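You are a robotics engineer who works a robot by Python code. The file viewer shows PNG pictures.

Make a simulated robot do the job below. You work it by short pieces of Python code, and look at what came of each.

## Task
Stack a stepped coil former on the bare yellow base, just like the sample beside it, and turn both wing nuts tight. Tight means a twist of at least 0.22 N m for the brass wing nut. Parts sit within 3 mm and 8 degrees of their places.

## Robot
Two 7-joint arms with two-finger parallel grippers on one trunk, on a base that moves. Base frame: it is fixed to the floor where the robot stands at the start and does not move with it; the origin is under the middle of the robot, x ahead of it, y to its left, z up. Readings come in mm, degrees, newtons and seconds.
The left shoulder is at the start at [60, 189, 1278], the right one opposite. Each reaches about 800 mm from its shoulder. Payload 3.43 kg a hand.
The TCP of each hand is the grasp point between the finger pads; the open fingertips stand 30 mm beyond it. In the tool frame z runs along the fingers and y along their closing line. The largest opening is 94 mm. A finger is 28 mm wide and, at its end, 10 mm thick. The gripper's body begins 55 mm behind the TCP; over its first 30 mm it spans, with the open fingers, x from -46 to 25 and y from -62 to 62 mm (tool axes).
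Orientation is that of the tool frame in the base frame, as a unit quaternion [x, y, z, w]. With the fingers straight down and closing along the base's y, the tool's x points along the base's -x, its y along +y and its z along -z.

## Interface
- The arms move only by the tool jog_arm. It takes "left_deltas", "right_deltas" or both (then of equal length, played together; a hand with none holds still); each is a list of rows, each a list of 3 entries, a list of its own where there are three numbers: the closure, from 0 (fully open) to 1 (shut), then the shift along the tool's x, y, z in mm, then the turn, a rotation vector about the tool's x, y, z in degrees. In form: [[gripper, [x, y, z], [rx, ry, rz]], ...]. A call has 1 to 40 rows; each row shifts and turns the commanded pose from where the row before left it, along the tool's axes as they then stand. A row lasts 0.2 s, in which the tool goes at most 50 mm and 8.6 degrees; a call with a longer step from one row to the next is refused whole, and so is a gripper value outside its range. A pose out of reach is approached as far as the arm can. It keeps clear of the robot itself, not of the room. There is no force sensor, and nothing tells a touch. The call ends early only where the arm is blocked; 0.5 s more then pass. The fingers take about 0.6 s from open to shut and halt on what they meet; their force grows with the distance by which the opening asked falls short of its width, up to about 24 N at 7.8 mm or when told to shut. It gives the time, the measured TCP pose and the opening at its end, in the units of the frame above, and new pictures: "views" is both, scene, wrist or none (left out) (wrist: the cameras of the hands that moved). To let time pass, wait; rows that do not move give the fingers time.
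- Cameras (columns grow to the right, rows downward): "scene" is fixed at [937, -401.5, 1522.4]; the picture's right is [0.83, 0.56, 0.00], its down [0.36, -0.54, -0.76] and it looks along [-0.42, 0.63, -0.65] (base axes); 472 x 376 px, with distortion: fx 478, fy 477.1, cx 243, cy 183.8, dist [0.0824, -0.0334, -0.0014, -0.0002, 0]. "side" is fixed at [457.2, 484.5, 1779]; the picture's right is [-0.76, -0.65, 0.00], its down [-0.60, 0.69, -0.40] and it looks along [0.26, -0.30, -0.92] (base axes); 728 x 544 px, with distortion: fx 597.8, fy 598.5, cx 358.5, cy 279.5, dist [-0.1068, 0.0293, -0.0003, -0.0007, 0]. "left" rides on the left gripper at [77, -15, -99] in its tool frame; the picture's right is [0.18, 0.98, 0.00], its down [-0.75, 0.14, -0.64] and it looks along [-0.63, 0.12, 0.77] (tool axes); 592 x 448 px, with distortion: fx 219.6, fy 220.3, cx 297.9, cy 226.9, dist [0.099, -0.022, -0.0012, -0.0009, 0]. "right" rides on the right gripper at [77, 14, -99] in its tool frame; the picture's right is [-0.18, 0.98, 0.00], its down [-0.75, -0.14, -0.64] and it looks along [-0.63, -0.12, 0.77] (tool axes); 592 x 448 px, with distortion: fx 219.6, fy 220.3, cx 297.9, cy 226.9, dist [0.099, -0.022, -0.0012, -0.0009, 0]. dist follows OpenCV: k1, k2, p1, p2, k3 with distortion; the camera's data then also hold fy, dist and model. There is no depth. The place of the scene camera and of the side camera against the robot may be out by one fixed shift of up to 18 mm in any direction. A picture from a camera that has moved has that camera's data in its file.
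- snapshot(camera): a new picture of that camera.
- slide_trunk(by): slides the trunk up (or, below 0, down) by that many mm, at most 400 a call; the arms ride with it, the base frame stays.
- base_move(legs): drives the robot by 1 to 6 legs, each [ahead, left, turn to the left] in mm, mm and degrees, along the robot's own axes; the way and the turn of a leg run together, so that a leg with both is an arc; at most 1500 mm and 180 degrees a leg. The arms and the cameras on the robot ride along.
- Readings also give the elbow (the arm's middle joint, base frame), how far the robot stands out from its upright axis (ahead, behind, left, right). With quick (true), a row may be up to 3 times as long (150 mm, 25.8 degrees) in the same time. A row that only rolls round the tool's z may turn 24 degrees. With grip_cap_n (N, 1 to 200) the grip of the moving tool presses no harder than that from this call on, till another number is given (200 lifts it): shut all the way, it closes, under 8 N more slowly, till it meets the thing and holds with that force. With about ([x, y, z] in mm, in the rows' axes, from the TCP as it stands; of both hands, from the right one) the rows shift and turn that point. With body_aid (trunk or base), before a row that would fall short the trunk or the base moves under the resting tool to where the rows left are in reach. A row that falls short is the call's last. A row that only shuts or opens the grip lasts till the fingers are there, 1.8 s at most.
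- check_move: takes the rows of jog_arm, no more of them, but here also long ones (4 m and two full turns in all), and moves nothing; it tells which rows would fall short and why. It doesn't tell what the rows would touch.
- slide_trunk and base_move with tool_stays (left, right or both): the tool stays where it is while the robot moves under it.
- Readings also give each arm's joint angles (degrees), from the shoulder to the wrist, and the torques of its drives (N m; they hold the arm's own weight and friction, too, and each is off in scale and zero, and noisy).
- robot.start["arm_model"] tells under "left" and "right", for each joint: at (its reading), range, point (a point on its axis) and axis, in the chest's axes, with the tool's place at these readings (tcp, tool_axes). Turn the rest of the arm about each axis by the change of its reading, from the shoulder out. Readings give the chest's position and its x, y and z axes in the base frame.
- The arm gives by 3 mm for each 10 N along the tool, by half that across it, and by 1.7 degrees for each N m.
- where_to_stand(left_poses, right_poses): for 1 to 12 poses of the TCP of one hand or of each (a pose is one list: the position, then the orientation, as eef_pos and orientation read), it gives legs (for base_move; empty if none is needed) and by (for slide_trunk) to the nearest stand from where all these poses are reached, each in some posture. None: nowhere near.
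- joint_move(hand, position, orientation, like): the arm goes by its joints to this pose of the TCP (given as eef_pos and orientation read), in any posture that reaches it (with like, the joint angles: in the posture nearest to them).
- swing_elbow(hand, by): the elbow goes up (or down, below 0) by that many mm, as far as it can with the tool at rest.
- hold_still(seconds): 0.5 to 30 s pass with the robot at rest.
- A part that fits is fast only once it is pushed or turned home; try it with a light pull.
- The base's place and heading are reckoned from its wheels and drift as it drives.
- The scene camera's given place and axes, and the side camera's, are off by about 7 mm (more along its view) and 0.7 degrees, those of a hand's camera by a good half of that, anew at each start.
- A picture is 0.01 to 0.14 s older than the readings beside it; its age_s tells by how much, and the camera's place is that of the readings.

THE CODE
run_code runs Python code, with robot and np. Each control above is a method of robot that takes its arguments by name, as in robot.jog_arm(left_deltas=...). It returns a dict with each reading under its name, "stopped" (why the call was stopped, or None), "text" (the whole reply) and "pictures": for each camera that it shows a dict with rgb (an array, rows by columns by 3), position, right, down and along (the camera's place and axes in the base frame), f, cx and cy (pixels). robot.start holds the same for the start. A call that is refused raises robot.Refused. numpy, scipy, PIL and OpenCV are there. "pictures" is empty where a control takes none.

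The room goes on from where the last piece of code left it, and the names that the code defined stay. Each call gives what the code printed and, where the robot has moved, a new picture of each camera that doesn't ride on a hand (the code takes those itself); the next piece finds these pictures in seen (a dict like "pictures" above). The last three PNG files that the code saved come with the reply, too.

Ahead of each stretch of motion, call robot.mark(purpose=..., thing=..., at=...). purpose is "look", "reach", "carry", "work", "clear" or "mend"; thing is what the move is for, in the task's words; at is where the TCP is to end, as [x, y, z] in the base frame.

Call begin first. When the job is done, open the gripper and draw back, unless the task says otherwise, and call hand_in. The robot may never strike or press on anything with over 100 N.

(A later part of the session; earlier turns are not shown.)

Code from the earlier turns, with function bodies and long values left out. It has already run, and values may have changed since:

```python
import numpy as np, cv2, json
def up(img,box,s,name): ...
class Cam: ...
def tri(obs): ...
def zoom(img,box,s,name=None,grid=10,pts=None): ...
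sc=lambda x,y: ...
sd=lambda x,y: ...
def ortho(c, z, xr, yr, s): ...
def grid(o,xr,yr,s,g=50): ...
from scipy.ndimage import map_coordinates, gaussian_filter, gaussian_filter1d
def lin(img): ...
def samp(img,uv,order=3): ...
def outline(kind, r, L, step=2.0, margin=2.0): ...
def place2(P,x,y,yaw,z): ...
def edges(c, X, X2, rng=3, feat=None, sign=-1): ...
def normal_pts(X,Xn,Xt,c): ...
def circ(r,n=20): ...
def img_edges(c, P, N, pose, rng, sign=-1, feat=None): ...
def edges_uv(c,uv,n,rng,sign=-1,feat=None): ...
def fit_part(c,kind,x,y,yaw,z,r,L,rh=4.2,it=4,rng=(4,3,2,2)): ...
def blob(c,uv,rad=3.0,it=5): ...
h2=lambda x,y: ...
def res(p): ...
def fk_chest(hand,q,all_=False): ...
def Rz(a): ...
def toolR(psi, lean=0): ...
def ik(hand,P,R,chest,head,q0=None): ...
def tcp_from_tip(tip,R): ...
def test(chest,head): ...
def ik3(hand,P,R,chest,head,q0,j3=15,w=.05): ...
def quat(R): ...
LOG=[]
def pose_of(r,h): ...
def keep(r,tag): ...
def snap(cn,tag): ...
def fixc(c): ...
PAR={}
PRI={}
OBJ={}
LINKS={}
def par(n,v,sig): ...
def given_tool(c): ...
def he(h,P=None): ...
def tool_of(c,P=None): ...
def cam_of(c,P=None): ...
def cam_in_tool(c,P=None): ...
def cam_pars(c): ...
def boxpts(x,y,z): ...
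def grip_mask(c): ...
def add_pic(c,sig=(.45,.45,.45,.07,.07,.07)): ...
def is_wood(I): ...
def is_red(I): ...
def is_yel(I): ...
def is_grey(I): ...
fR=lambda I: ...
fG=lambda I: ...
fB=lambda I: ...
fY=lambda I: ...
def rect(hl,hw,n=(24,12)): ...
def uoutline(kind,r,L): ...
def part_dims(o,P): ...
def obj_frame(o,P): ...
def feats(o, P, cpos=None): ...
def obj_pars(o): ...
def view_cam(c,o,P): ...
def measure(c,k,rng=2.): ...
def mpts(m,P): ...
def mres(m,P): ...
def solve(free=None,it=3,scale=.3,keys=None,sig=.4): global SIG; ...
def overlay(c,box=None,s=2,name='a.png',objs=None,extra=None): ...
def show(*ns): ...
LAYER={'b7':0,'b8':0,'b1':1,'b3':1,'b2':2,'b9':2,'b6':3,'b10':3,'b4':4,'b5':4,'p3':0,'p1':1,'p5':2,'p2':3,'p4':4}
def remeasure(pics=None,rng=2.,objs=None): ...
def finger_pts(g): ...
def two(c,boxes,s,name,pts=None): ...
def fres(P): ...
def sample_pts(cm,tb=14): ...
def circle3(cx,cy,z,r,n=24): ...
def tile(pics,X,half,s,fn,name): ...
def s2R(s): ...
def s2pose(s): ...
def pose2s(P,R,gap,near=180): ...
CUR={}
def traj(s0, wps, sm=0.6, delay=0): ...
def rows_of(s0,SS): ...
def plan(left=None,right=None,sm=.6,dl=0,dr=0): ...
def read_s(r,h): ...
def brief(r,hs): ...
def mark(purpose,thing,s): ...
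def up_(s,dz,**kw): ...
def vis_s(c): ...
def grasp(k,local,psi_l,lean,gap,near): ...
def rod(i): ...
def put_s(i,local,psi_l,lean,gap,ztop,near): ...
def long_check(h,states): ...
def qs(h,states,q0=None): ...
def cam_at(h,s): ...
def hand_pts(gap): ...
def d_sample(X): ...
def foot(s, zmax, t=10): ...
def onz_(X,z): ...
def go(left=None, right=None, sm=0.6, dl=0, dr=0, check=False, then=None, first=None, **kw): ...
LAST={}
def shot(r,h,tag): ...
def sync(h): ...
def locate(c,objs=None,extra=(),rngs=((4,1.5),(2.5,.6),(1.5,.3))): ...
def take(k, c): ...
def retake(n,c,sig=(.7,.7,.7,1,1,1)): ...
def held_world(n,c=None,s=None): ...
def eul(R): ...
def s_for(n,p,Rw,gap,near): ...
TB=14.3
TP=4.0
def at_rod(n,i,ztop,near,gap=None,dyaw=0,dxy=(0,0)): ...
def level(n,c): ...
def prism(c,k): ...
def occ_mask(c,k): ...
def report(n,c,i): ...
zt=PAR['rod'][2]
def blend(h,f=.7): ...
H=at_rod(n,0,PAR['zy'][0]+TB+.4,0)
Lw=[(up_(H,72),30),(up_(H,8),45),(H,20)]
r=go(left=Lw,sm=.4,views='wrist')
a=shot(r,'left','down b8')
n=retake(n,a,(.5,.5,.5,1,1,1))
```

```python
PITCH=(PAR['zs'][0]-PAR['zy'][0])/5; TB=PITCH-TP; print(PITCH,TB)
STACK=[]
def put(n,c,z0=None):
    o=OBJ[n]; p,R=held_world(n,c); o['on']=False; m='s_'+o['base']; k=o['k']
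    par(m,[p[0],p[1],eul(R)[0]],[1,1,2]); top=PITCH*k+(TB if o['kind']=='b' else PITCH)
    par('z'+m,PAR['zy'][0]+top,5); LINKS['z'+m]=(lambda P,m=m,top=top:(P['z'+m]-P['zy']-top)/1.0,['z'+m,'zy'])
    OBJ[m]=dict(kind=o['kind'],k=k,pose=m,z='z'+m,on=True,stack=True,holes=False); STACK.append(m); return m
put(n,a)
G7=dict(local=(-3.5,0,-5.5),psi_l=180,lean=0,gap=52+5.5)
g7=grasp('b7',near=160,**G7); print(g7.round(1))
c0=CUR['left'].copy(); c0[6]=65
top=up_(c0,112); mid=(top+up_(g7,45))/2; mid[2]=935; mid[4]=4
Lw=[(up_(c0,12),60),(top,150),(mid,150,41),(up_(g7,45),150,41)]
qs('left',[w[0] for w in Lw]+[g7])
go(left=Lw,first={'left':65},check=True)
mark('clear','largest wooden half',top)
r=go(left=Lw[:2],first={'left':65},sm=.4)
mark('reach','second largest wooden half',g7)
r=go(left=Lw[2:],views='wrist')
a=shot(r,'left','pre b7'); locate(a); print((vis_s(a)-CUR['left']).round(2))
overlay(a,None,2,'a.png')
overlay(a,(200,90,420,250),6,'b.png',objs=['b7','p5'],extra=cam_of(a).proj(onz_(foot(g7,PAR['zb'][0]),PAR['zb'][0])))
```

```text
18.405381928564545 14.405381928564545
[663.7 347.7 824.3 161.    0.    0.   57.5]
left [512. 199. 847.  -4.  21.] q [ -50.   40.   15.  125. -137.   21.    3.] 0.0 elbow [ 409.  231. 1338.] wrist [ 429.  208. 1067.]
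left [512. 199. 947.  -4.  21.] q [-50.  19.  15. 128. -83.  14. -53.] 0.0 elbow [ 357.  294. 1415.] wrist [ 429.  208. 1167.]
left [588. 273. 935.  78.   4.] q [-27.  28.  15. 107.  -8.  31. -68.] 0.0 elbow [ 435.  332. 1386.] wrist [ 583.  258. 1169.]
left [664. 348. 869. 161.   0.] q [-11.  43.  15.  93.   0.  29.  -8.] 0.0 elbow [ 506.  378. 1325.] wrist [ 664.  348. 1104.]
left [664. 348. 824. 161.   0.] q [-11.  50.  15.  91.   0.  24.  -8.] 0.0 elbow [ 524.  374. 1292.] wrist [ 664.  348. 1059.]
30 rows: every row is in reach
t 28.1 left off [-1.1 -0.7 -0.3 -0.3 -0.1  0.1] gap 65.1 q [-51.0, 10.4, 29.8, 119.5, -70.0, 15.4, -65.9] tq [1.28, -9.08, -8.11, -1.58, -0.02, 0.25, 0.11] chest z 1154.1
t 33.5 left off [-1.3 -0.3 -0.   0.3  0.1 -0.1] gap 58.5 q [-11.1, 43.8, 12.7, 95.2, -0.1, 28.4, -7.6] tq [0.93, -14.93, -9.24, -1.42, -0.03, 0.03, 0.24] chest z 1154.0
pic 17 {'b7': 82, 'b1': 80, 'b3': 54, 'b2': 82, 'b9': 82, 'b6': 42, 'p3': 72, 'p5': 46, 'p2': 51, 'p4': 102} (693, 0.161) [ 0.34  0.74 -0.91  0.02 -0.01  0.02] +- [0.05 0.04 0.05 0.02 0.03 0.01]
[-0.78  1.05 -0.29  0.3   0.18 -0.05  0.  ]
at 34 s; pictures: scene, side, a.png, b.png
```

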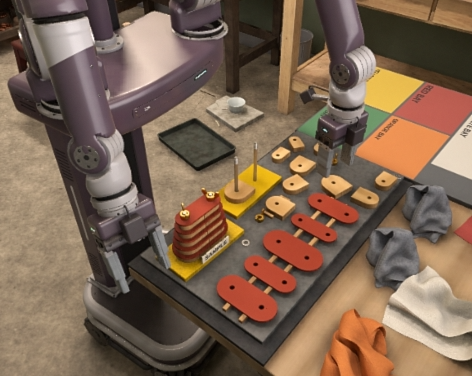

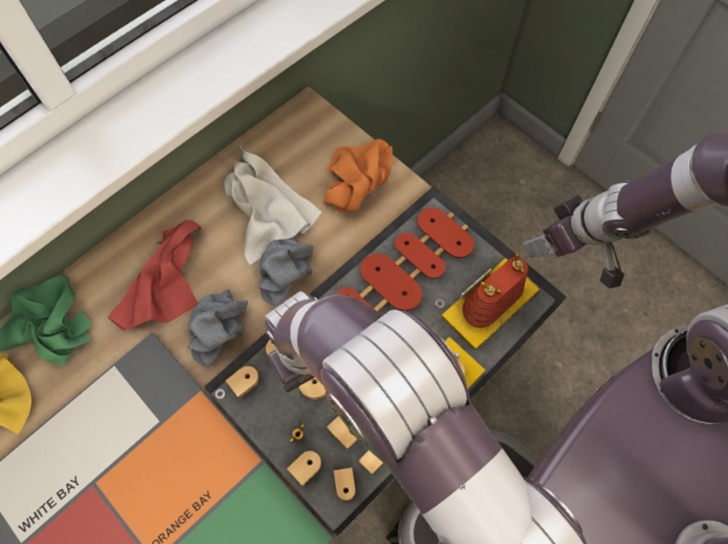

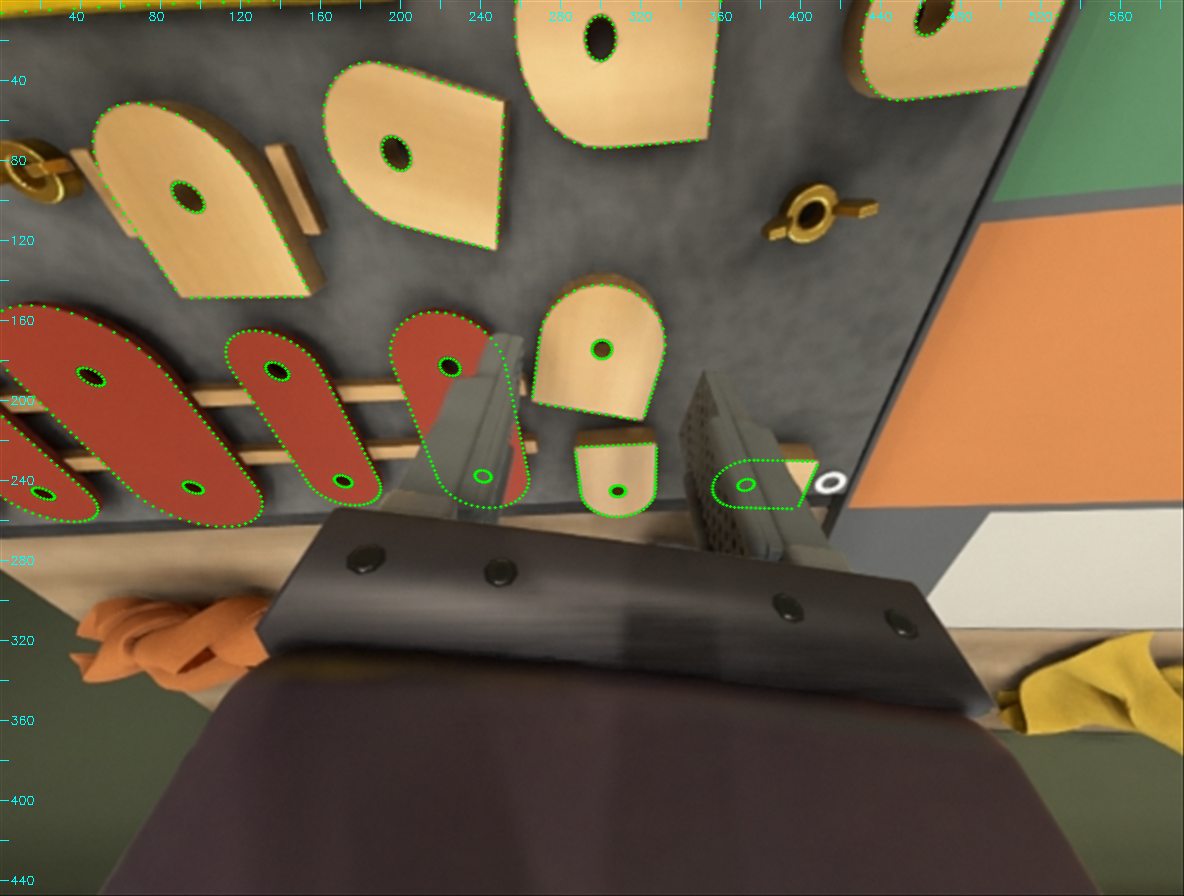

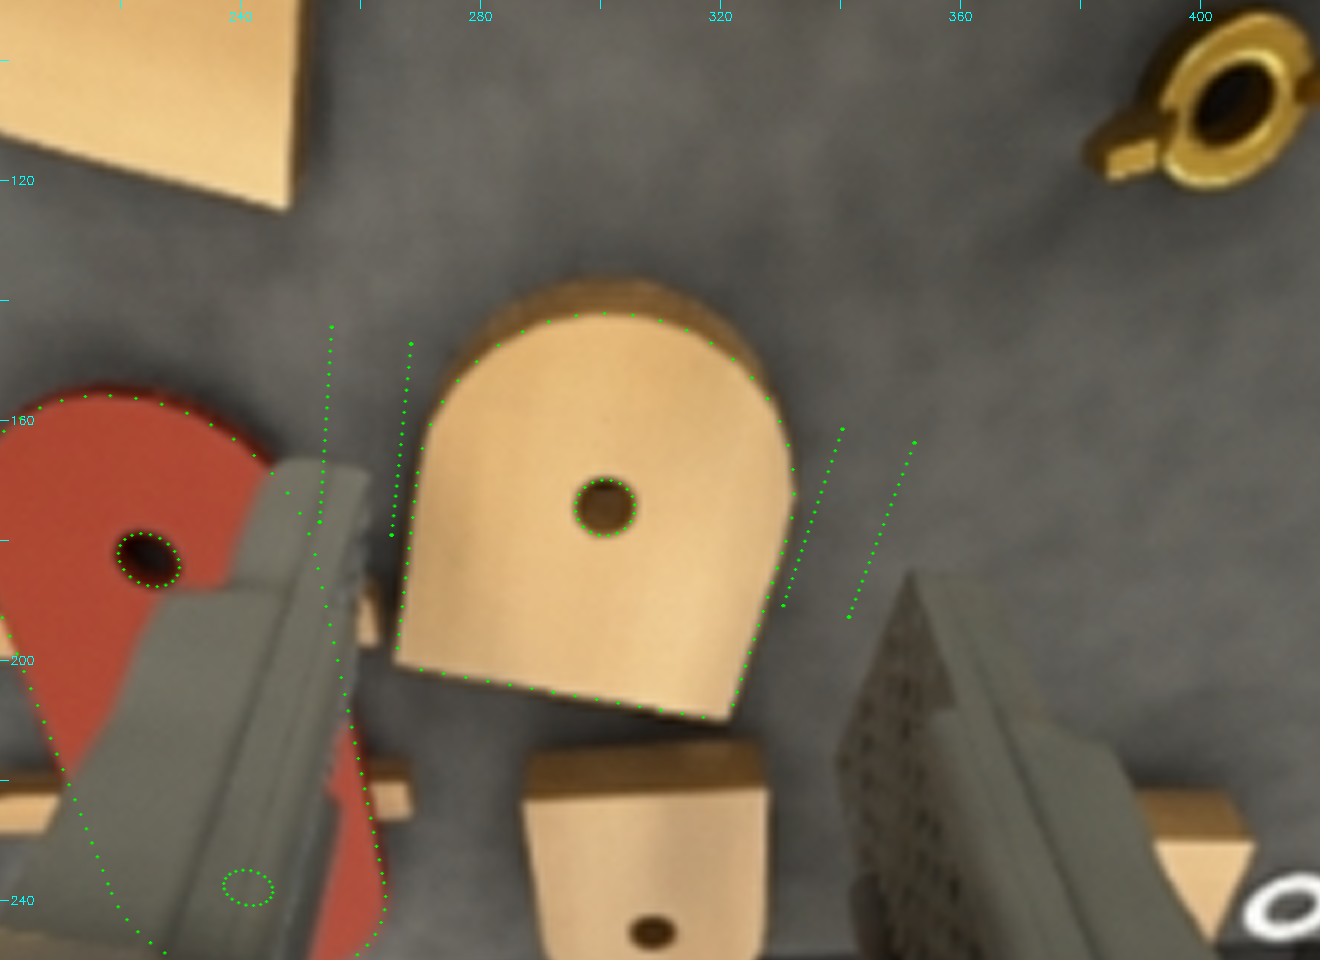

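```python
src4=r'''
def traj(s0,wps,sm=.6,delay=0):
    T=[0,delay+1e-6];S_=[np.array(s0,float)]*2
    for w in wps:
        s=np.array(w[0],float); v=w[1]; om=w[2] if len(w)>2 else 40
        a_,b_=s2pose(S_[-1])[0],s2pose(s)[0]; d=s-S_[-1]
        T.append(T[-1]+max(np.linalg.norm(b_-a_)/v,np.linalg.norm(d[:3])/v,np.linalg.norm(d[3:6])/om,.02)); S_.append(s)
    S_=np.array(S_); n=int(np.ceil((T[-1]+sm)/.2-1e-6)); k=(n*.2-sm)/T[-1]; T=np.array(T)*k
    ts=np.arange(1,n+1)*.2; tau=np.linspace(0,sm,25); w=np.hanning(27)[1:-1]; w/=w.sum()
    out=np.stack([np.interp((ts[:,None]-tau[None]).ravel(),T,S_[:,j]).reshape(n,-1)@w for j in range(7)],1)
    # the opening changes in one step, half way along its leg
    mids=(T[:-1]+T[1:])/2+sm/2; out[:,6]=S_[np.searchsorted(mids,ts),6]
    out[-1]=S_[-1]; return out
def grip_part(h,k,g,width,thing,s=4):
    sync(h); mark('reach',thing,g); g=g.copy(); g[6]=CUR[h][6]
    r=go(**{h:[(up_(g,min(20,(CUR[h][2]-g[2])/2)),70),(g,50)]},then={h:width-9.5},views='wrist')
    c=shot(r,h,'grip '+k); n=take(k,c); locate(c,extra=[n])
    p,R=held_world(n,c); print('part',p.round(2),eul(R).round(2),'was',PAR[k].round(2),PAR[OBJ[k]['z']].round(2),'hand off',(vis_s(c)-g)[:6].round(2))
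    overlay(c,(150,70,450,300),s,'a.png'); return c,n
'''
exec(src4)
G7['local']=(-4.2,.6,-5.5); g7=grasp('b7',near=160,**G7)
a,n=grip_part('left','b7',g7,52,'second largest wooden half')
```

```text
t 35.8 left off [ 0.1 -2.   1.2 -0.2 -0.2 -0.2] gap 51.3 q [-11.2, 49.7, 14.7, 91.9, -0.2, 23.4, -7.9] tq [1.44, -15.4, -9.42, -1.6, 0.03, 0.08, 0.15] chest z 1154.0
pic 18 {'b1': 63, 'b3': 44, 'b2': 82, 'b9': 21, 'b6': 23, 'b10': 15, 'p3': 24, 'p5': 43, 'p4': 55, 'h_b7_18': 54} (424, 0.203) [-0.04  1.05 -0.65  0.01  0.    0.02] +- [0.02 0.04 0.05 0.02 0.03 0.01]
part [666.98 347.34 829.96] [-19.48   0.19   0.05] was [666.97 346.59 -19.01] [829.76] hand off [ 0.69 -0.24  0.02 -0.23 -0.17 -0.16]
at 36 s; pictures: scene, side, a.png
```

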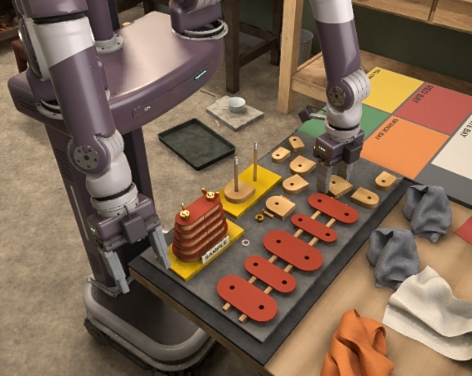

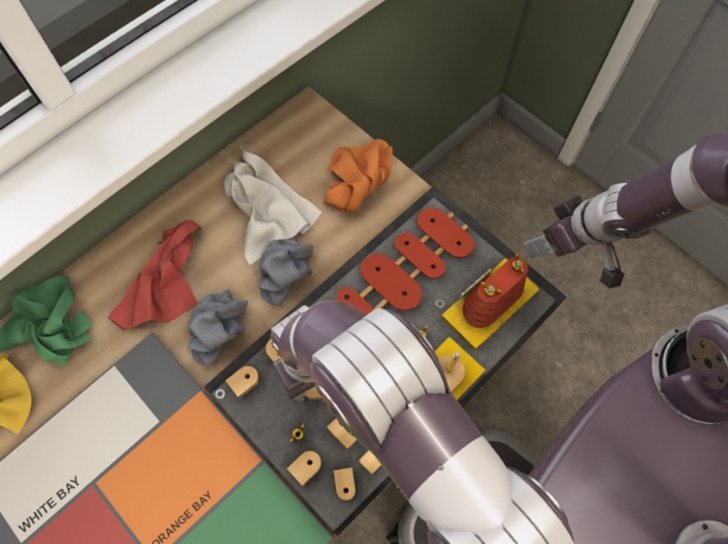

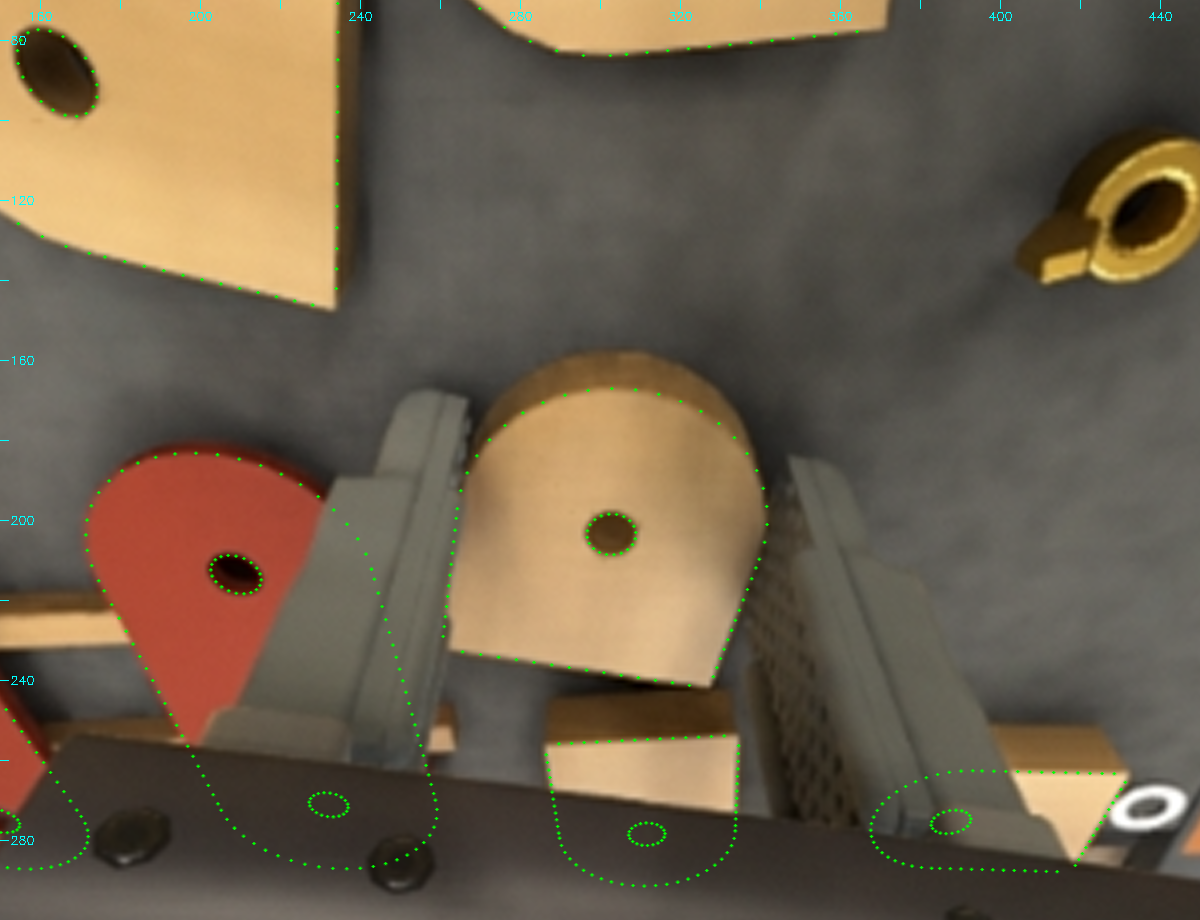

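```python
src5=r'''
def thick(n): return {'b':TB,'p':TP,'w':1.6,'n':9.}[OBJ[n]['kind']]
def seat(n,i,zbot,near,dyaw=0,dxy=(0,0)):
    # hand state with the held part's underside at zbot over rod i (plates: over both)
    o=OBJ[n]; h=o['held']
    p=(rod(0)+rod(1))/2 if o['kind']=='p' else rod(i); p[2]=zbot+thick(n); p[:2]+=dxy
    return s_for(n,p,Rz(PAR['Y'][2]+180*i+dyaw),CUR[h][6],near)
def report(n,c,i):
    p,R=held_world(n,c); t=thick(n); Ry=Rz(PAR['Y'][2])
    hs=[(p+R@[s*PAR['d'][0],0,-t],j) for s,j in (((-1,0),(1,1)) if i==0 else ((1,0),(-1,1)))] if OBJ[n]['kind']=='p' else [(p-R[:,2]*t,i)]
    for q,j in hs: print('  hole-rod%d'%j,(q-rod(j))[:2].round(2),'over tip',(q[2]-PAR['rod'][2]).round(2),'over base',(q[2]-PAR['zy'][0]).round(2))
    e=eul(Rz(PAR['Y'][2]+180*i).T@R); print('  ypr',e.round(2),'in hand',PAR[n].round(2),'hand off',(vis_s(c)-CUR[c.name])[:6].round(2))
def look_held(r,h,n,i,tag,sig=(.5,.5,.5,.5,.5,.5),box=(150,70,450,300),s=4,more=(),name='a.png'):
    c=shot(r,h,tag); n=retake(n,c,sig); locate(c,extra=[n]+list(more)); report(n,c,i)
    overlay(c,box,s,name,objs=[k for k in c.objs if k in('Y','R',n) or k in STACK[-3:]]); return c,n
def carry(h,n,i,near,thing,over=6,lift=30,check=False,via=None):
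    sync(h); c0=CUR[h].copy(); H=seat(n,i,PAR['rod'][2]+over,near); top=up_(H,14)
    m=c0+(top-c0)*.55; m[2]=top[2]
    if via is not None: m[:2]=via
    W=[(up_(c0,lift),90),(m,200),(top,200),(H,60)]
    if check: qs(h,[w[0] for w in W]); return go(**{h:W},check=True)
    mark('carry',thing,seat(n,i,PAR['zy'][0]+PITCH*OBJ[n]['k']+(TB if OBJ[n]['kind']=='p' else 0),near))
    return go(**{h:W},views='wrist')
'''
exec(src5)
level(n,a)
carry('left',n,1,85,'',check=True)
r=carry('left',n,1,85,'second largest wooden half')
a,n=look_held(r,'left',n,1,'over rod b7',more=['s_b8']); print(PAR['s_b8']-np.r_[rod(0)[:2],PAR['Y'][2]])
overlay(a,None,2,'b.png')
```

```text
left [664. 348. 854. 161.  -0.] q [-11.  45.  15.  93.  -0.  27.  -8.] 0.0 elbow [ 512.  377. 1315.] wrist [ 663.  348. 1089.]
left [585. 301. 960. 119.  -0.] q [-20.  23.  15. 111.   0.  32. -40.] 0.0 elbow [ 422.  362. 1406.] wrist [ 584.  302. 1195.]
left [520. 262. 960.  86.  -0.] q [-31.  18.  15. 121.   0.  27. -64.] 0.0 elbow [ 388.  342. 1421.] wrist [ 519.  264. 1195.]
left [520. 262. 946.  86.  -0.] q [-31.  20.  15. 121.   0.  24. -64.] 0.0 elbow [ 398.  336. 1414.] wrist [ 519.  264. 1181.]
16 rows: every row is in reach
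t 39.3 left off [-0.3 -0.4  0.6  0.   0.1  0.3] gap 51.3 q [-31.5, 19.4, 17.1, 119.9, 0.6, 23.6, -63.4] tq [1.73, -10.76, -8.56, -1.52, 0.12, 0.08, 0.16] chest z 1159.4
pic 19 {'b1': 54, 'b3': 49, 'b2': 82, 'b9': 47, 'b4': 18, 'p3': 66, 'p5': 123, 'p4': 123, 'Y': 35, 'R': 10, 'SY': 12, 'h_b7_19': 45} (664, 0.124) [ 0.09  0.61  0.31 -0.14  0.01  0.06] +- [0.1  0.11 0.16 0.04 0.04 0.02]
  hole-rod1 [0.35 0.98] over tip 6.57 over base 110.73
  ypr [ 0.17  0.13 -0.54] in hand [-3.13  0.12 24.52  0.23  0.2  -0.03] hand off [ 0.46  0.82  0.75  0.14 -0.07  0.31]
[ 0.20443913  0.23984983 -0.10243695]
at 39 s; pictures: scene, side, a.png, b.png
```

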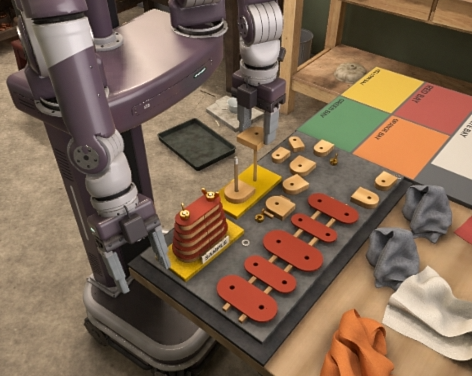

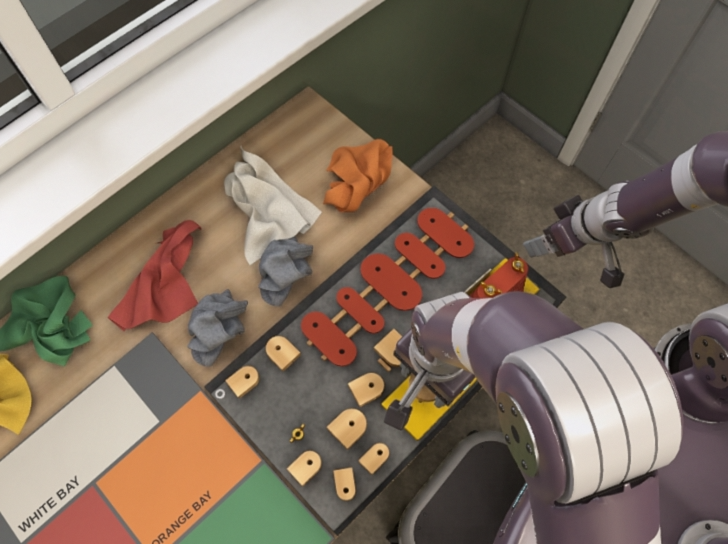

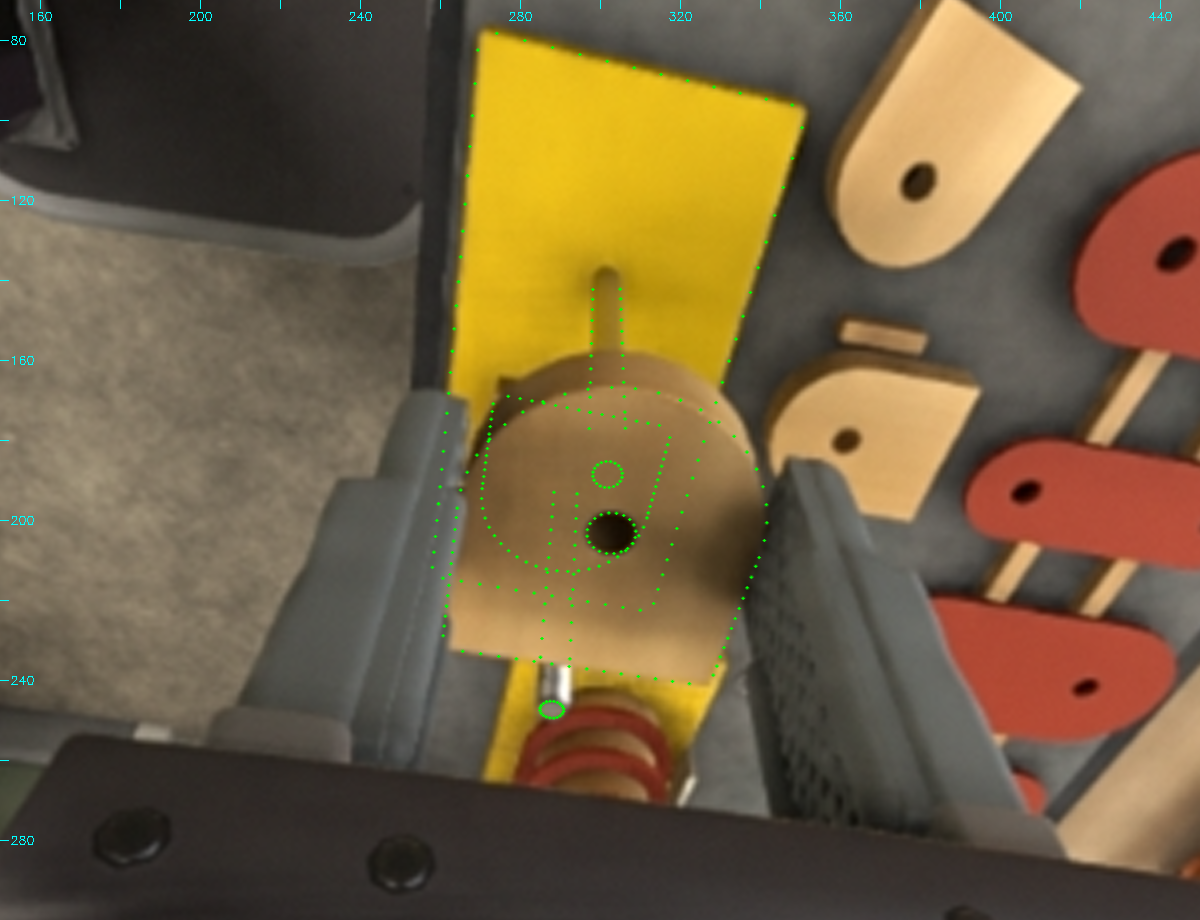

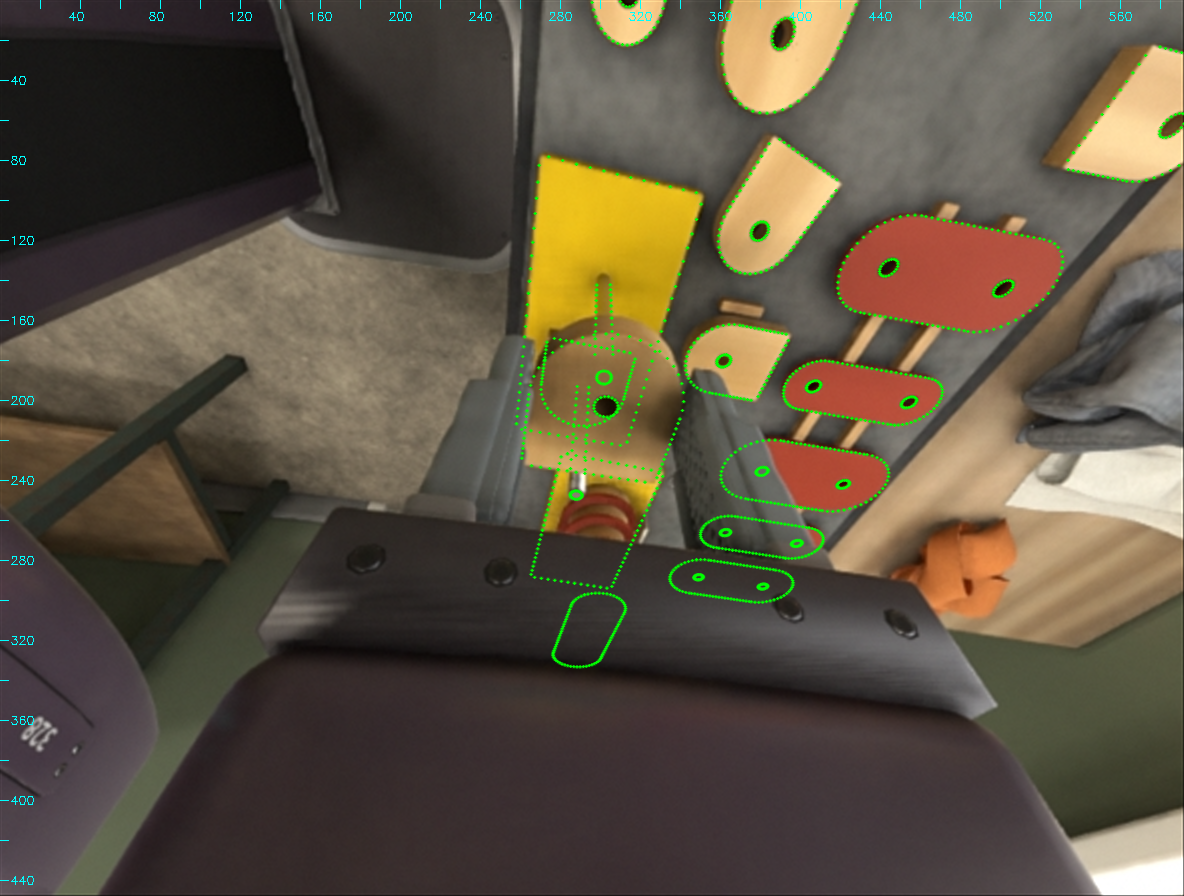

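```python
def fixed_check(keys,cn='scene',box=None,s=7,name='b.png',fit=True,pic=None):
    c=keep({'pictures':{cn:(pic or seen[cn])}},'fixed')[cn]; add_pic(c); c.objs=list(keys)+['Y','R']
    if fit:
        for rng in (2,1.5):
            for k in keys: measure(c,k,rng)
            solve(free=keys,keys=[(c.id,k) for k in keys],it=2)
        for k in keys:
            i=0 if OBJ[k]['kind']=='p' or np.linalg.norm(PAR[k][:2]-rod(0)[:2])<20 else 1
            ref=(rod(0)+rod(1))/2 if OBJ[k]['kind']=='p' else rod(i)
            print(k,(PAR[k][:2]-ref[:2]).round(2),round((PAR[k][2]-PAR['Y'][2]+90)%180-90,2),SIG[k].round(2))
    overlay(c,box or {'scene':(205,120,295,225),'side':(375,325,495,445)}[cn],s,name); return c
fixed_check(['s_b8'])
def thread(h,n,i,depth=8,f=1.,dyaw=0):
    blend(h,f); H=seat(n,i,PAR['rod'][2],CUR[h][3],dyaw)
    return go(**{h:[(up_(H,2.5),12),(up_(H,-depth),14)]},sm=.4,views='wrist')
r=thread('left',n,1)
a,n=look_held(r,'left',n,1,'on rod b7',sig=(.7,.7,.7,2,2,2))
```

```text
s_b8 [0.61 0.44] 0.32 [0.23 0.29 1.13]
t 41.2 left off [-1.4 -1.4 -0.3  0.1  0.1 -0.2] gap 51.3 q [-31.8, 21.1, 18.5, 119.5, 0.0, 20.3, -62.5] tq [1.52, -10.99, -8.0, -1.2, 0.03, 0.02, 0.13] chest z 1159.4
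pic 21 {'b1': 44, 'b3': 47, 'b2': 82, 'b9': 29, 'b4': 15, 'p3': 65, 'p5': 124, 'p4': 124, 'Y': 33, 'R': 8, 'SY': 14, 'h_b7_21': 41} (626, 0.13) [ 1.11  0.78 -0.39 -0.09  0.03  0.04] +- [0.09 0.11 0.16 0.04 0.04 0.02]
  hole-rod1 [0.55 0.04] over tip -8.17 over base 96.0
  ypr [ 0.28  0.07 -0.27] in hand [-3.05  0.15 24.42  0.61  0.2  -0.12] hand off [ 0.58 -0.06 -0.26  0.2   0.07 -0.11]
at 41 s; pictures: scene, side, b.png, a.png
```

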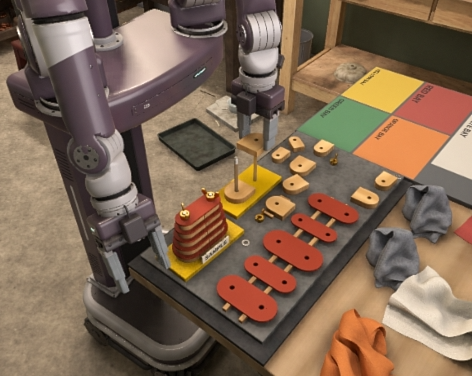

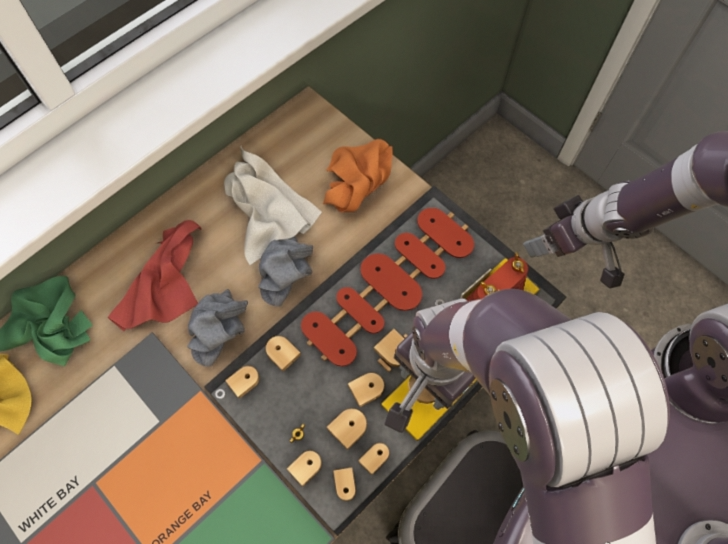

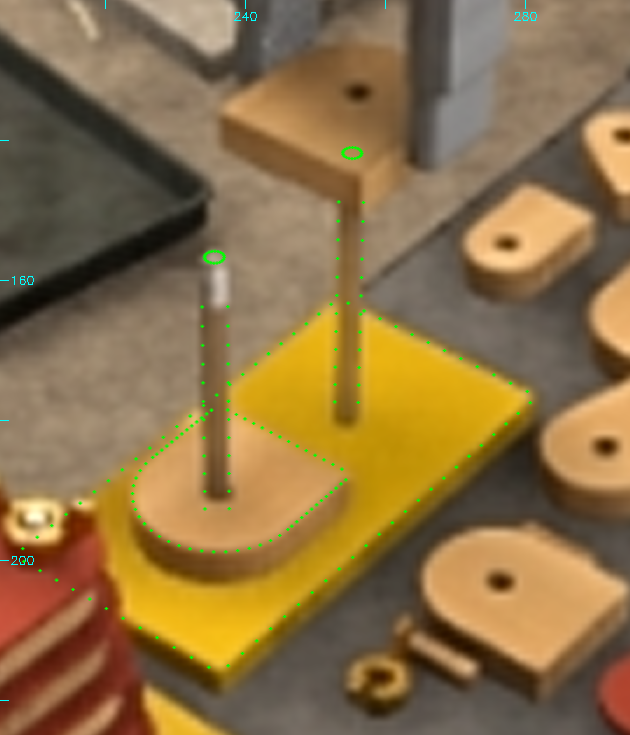

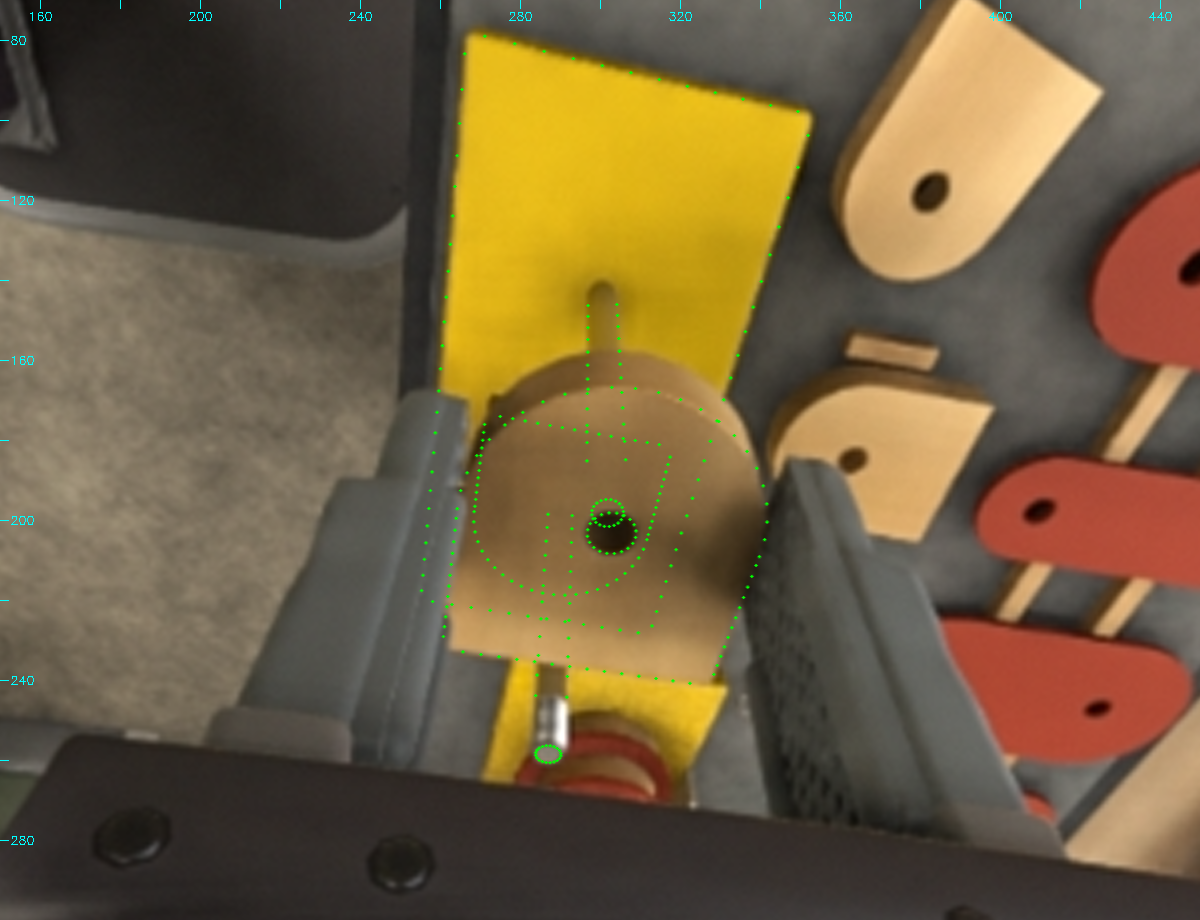

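```python
U=Rz(PAR['Y'][2])[:2,0]
def lower(h,n,i,zbot,f=.7,dyaw=0,out=.25):
    blend(h,f); dxy=U*out*(2*i-1) if OBJ[n]['kind']=='b' else (0,0)
    H=seat(n,i,zbot,CUR[h][3],dyaw,dxy); lim=PAR['rod'][2]-83
    if H[2]<lim: print('palm limit: stops',round(lim-H[2],1),'high'); H[2]=lim
    D=CUR[h][2]-H[2]; W=[(H,20)]
    if D>16: W=[(up_(H,D-6),35),(up_(H,6),60)]+W
    return go(**{h:W},sm=.4,views='wrist')
r=lower('left',n,1,PAR['zy'][0])
a,n=look_held(r,'left',n,1,'down b7',sig=(.7,.7,.7,2,2,2),more=['s_b8'],box=(130,40,470,300))
fixed_check(['s_b8'],pic=snap('scene','x').__dict__ and robot.snapshot(camera='scene')['pictures']['scene'],fit=False)
```

```text
palm limit: stops 12.4 high
t 43.6 left off [-0.  -1.   0.4 -0.3 -0.2 -0.1] gap 51.3 q [-31.6, 33.0, 25.1, 113.7, 1.7, 7.1, -64.9] tq [1.62, -12.5, -8.47, -0.72, 0.04, 0.01, 0.25] chest z 1159.4
pic 22 {'b1': 30, 'b3': 31, 'b2': 82, 'b4': 10, 'p3': 27, 'p5': 73, 'p4': 121, 'Y': 29, 'h_b7_22': 22} (425, 0.169) [ 0.05  0.7   0.21 -0.03  0.01  0.02] +- [0.06 0.05 0.12 0.05 0.04 0.02]
  hole-rod1 [0.56 0.8 ] over tip -91.98 over base 12.19
  ypr [-0.47  0.51 -1.11] in hand [-2.79  0.47 24.7   1.74  0.91  0.12] hand off [ 0.48  0.16  0.09 -0.23 -0.19 -0.03]
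at 44 s; pictures: scene, side, a.png, b.png
```

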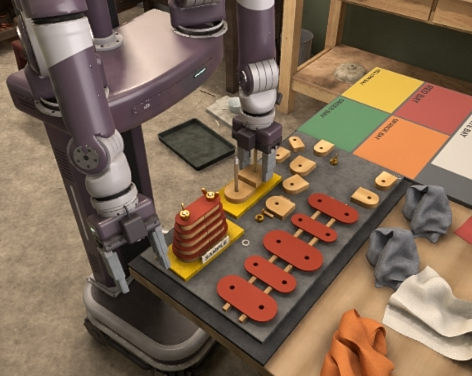

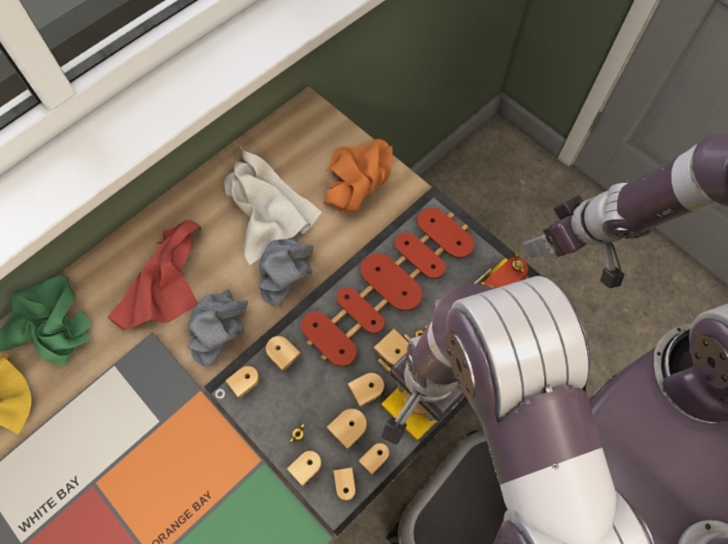

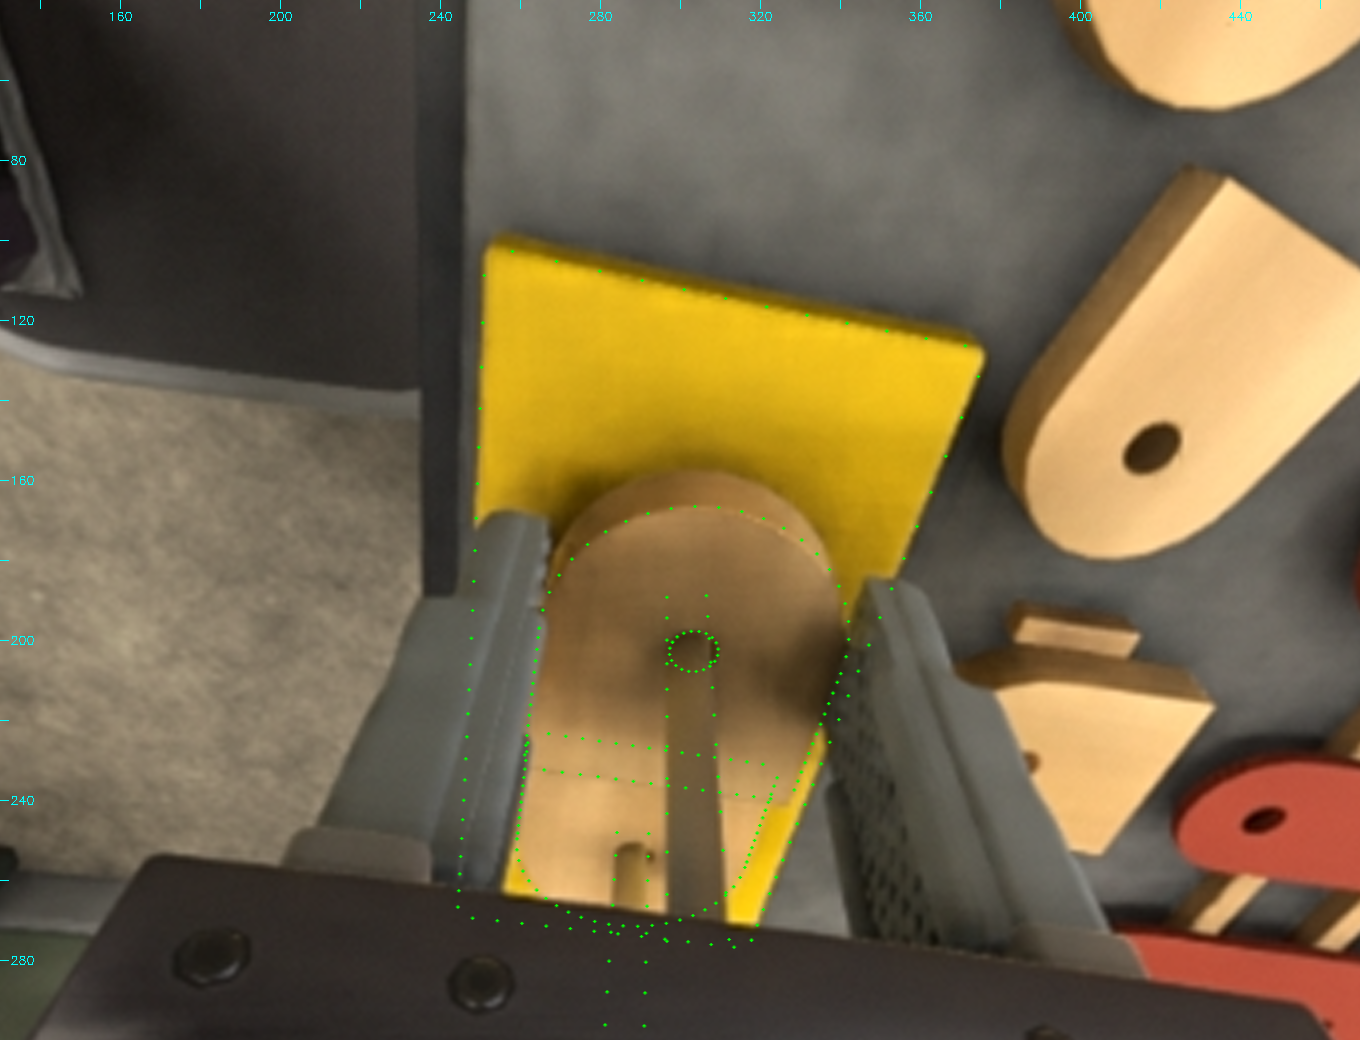

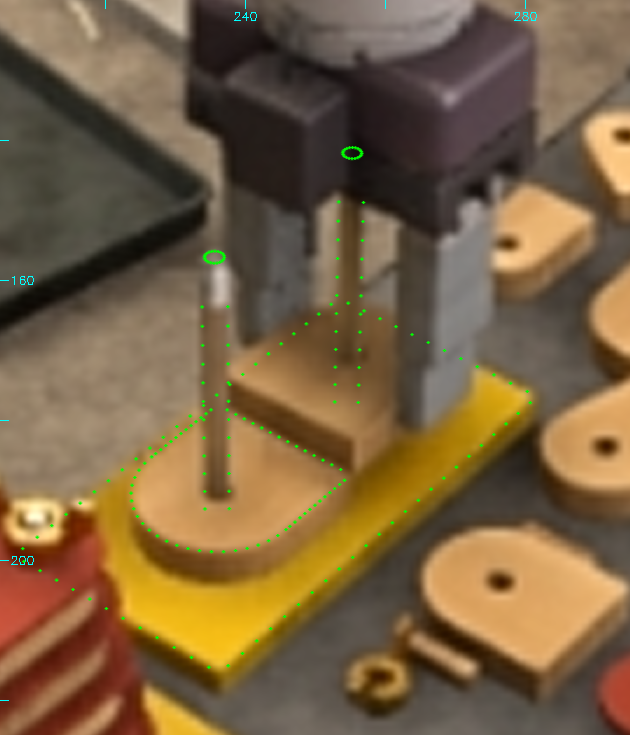

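```python
put(n,a); PAR['s_b7'][:2]=rod(1)[:2]; PRI['s_b7']=(PAR['s_b7'].copy(),np.array([1,1,3.]))
GB=lambda k,psi_l,depth=9.5,x=12.5,m=7:dict(local=(x,0,-depth),psi_l=psi_l,lean=0,gap=2*(26-3*LAYER[k])+m)
g3=grasp('b3',near=85,**GB('b3',0)); print(g3.round(1))
blend('left',.7); c0=CUR['left'].copy(); c0[6]=58
w1=up_(c0,14); w2=up_(c0,30); w2[:2]+=U*45; hv=up_(g3,45)
Lw=[(w1,60),(w2,120),(hv,150)]
go(left=Lw,first={'left':58},check=True)
mark('clear','second largest wooden half',hv)
r=go(left=Lw,first={'left':58},sm=.4,views='wrist')
a=shot(r,'left','pre b3'); locate(a,extra=['s_b7','s_b8']); print((vis_s(a)-CUR['left']).round(2))
overlay(a,None,2,'a.png')
def fx(cn): return robot.snapshot(camera=cn)['pictures'][cn]
c=fixed_check(['s_b7','s_b8'],pic=fx('scene'),box=(205,90,315,225))
# rails
c17=cam_of(LOG[17]); c22=cam_of(LOG[22]); zr=PAR['zp'][0]-4
p,R=obj_frame(OBJ['p4'],PAR)
def profile(c,yl):
    t=np.arange(-30,30,.1); X=p+np.c_[t,np.full(len(t),yl),np.full(len(t),-4)]@R.T
    I=samp(c.rgb.astype(np.float32),c.proj(X)[None])[0][:,0]; d=gaussian_filter1d(I,4,order=1)
    from scipy.signal import find_peaks
    k,_=find_peaks(np.abs(d),height=1.2); return [(round(t[i],1),round(float(d[i]),1)) for i in k]
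for cc in (c17,cam_of(LOG[19]),c22,cam_of(LOG[9])): print(profile(cc,33),profile(cc,-30))
```

```text
[579.  370.3 820.3  85.4   0.    0.   53. ]
11 rows: every row is in reach
t 46.2 left off [-2.5 -1.   0.2 -0.4  0.1 -0. ] gap 53.4 q [-10.3, 32.0, 23.0, 111.3, -0.1, 13.7, -84.5] tq [0.7, -11.83, -7.62, -0.61, 0.03, 0.01, 0.11] chest z 1159.4
pic 25 {'b3': 82, 'b2': 73, 'b9': 82, 'b6': 58, 'b10': 53, 'b4': 68, 'b5': 82, 'p5': 56, 'Y': 14} (568, 0.118) [ 0.47  0.44  0.37 -0.14  0.03 -0.  ] +- [0.04 0.05 0.06 0.03 0.02 0.01]
[-0.99 -0.13  0.92 -0.28 -0.01  0.02  0.  ]
s_b7 [-0.16  1.62] 0.82 [0.3  0.34 0.95]
s_b8 [0.54 0.09] 0.03 [0.25 0.28 1.  ]
[(np.float64(-24.7), 1.5), (np.float64(-21.4), 5.3), (np.float64(-13.6), -6.0), (np.float64(13.6), 5.4), (np.float64(21.0), -4.6)] [(np.float64(-24.9), 1.3), (np.float64(-21.2), 5.0), (np.float64(-13.6), -5.5), (np.float64(13.4), 5.5), (np.float64(21.1), -4.4)]
[(np.float64(-21.2), 4.4), (np.float64(-13.6), -5.6), (np.float64(13.6), 5.1), (np.float64(21.3), -4.5)] [(np.float64(-21.8), 4.5), (np.float64(-13.6), -4.9), (np.float64(13.1), 4.6), (np.float64(21.2), -4.1)]
[(np.float64(-28.6), 1.2), (np.float64(-21.6), 5.6), (np.float64(-13.8), -6.6), (np.float64(13.2), 6.0), (np.float64(21.2), -5.0)] [(np.float64(-21.5), 5.4), (np.float64(-13.9), -6.1), (np.float64(13.2), 6.2), (np.float64(21.2), -4.6)]
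[(np.float64(-21.3), 4.7), (np.float64(-13.7), -4.7), (np.float64(13.2), 5.3), (np.float64(21.1), -3.2)] [(np.float64(-21.1), 4.4), (np.float64(-13.6), -4.7), (np.float64(13.6), 5.5), (np.float64(20.9), -4.0)]
at 46 s; pictures: scene, side, a.png, b.png
```

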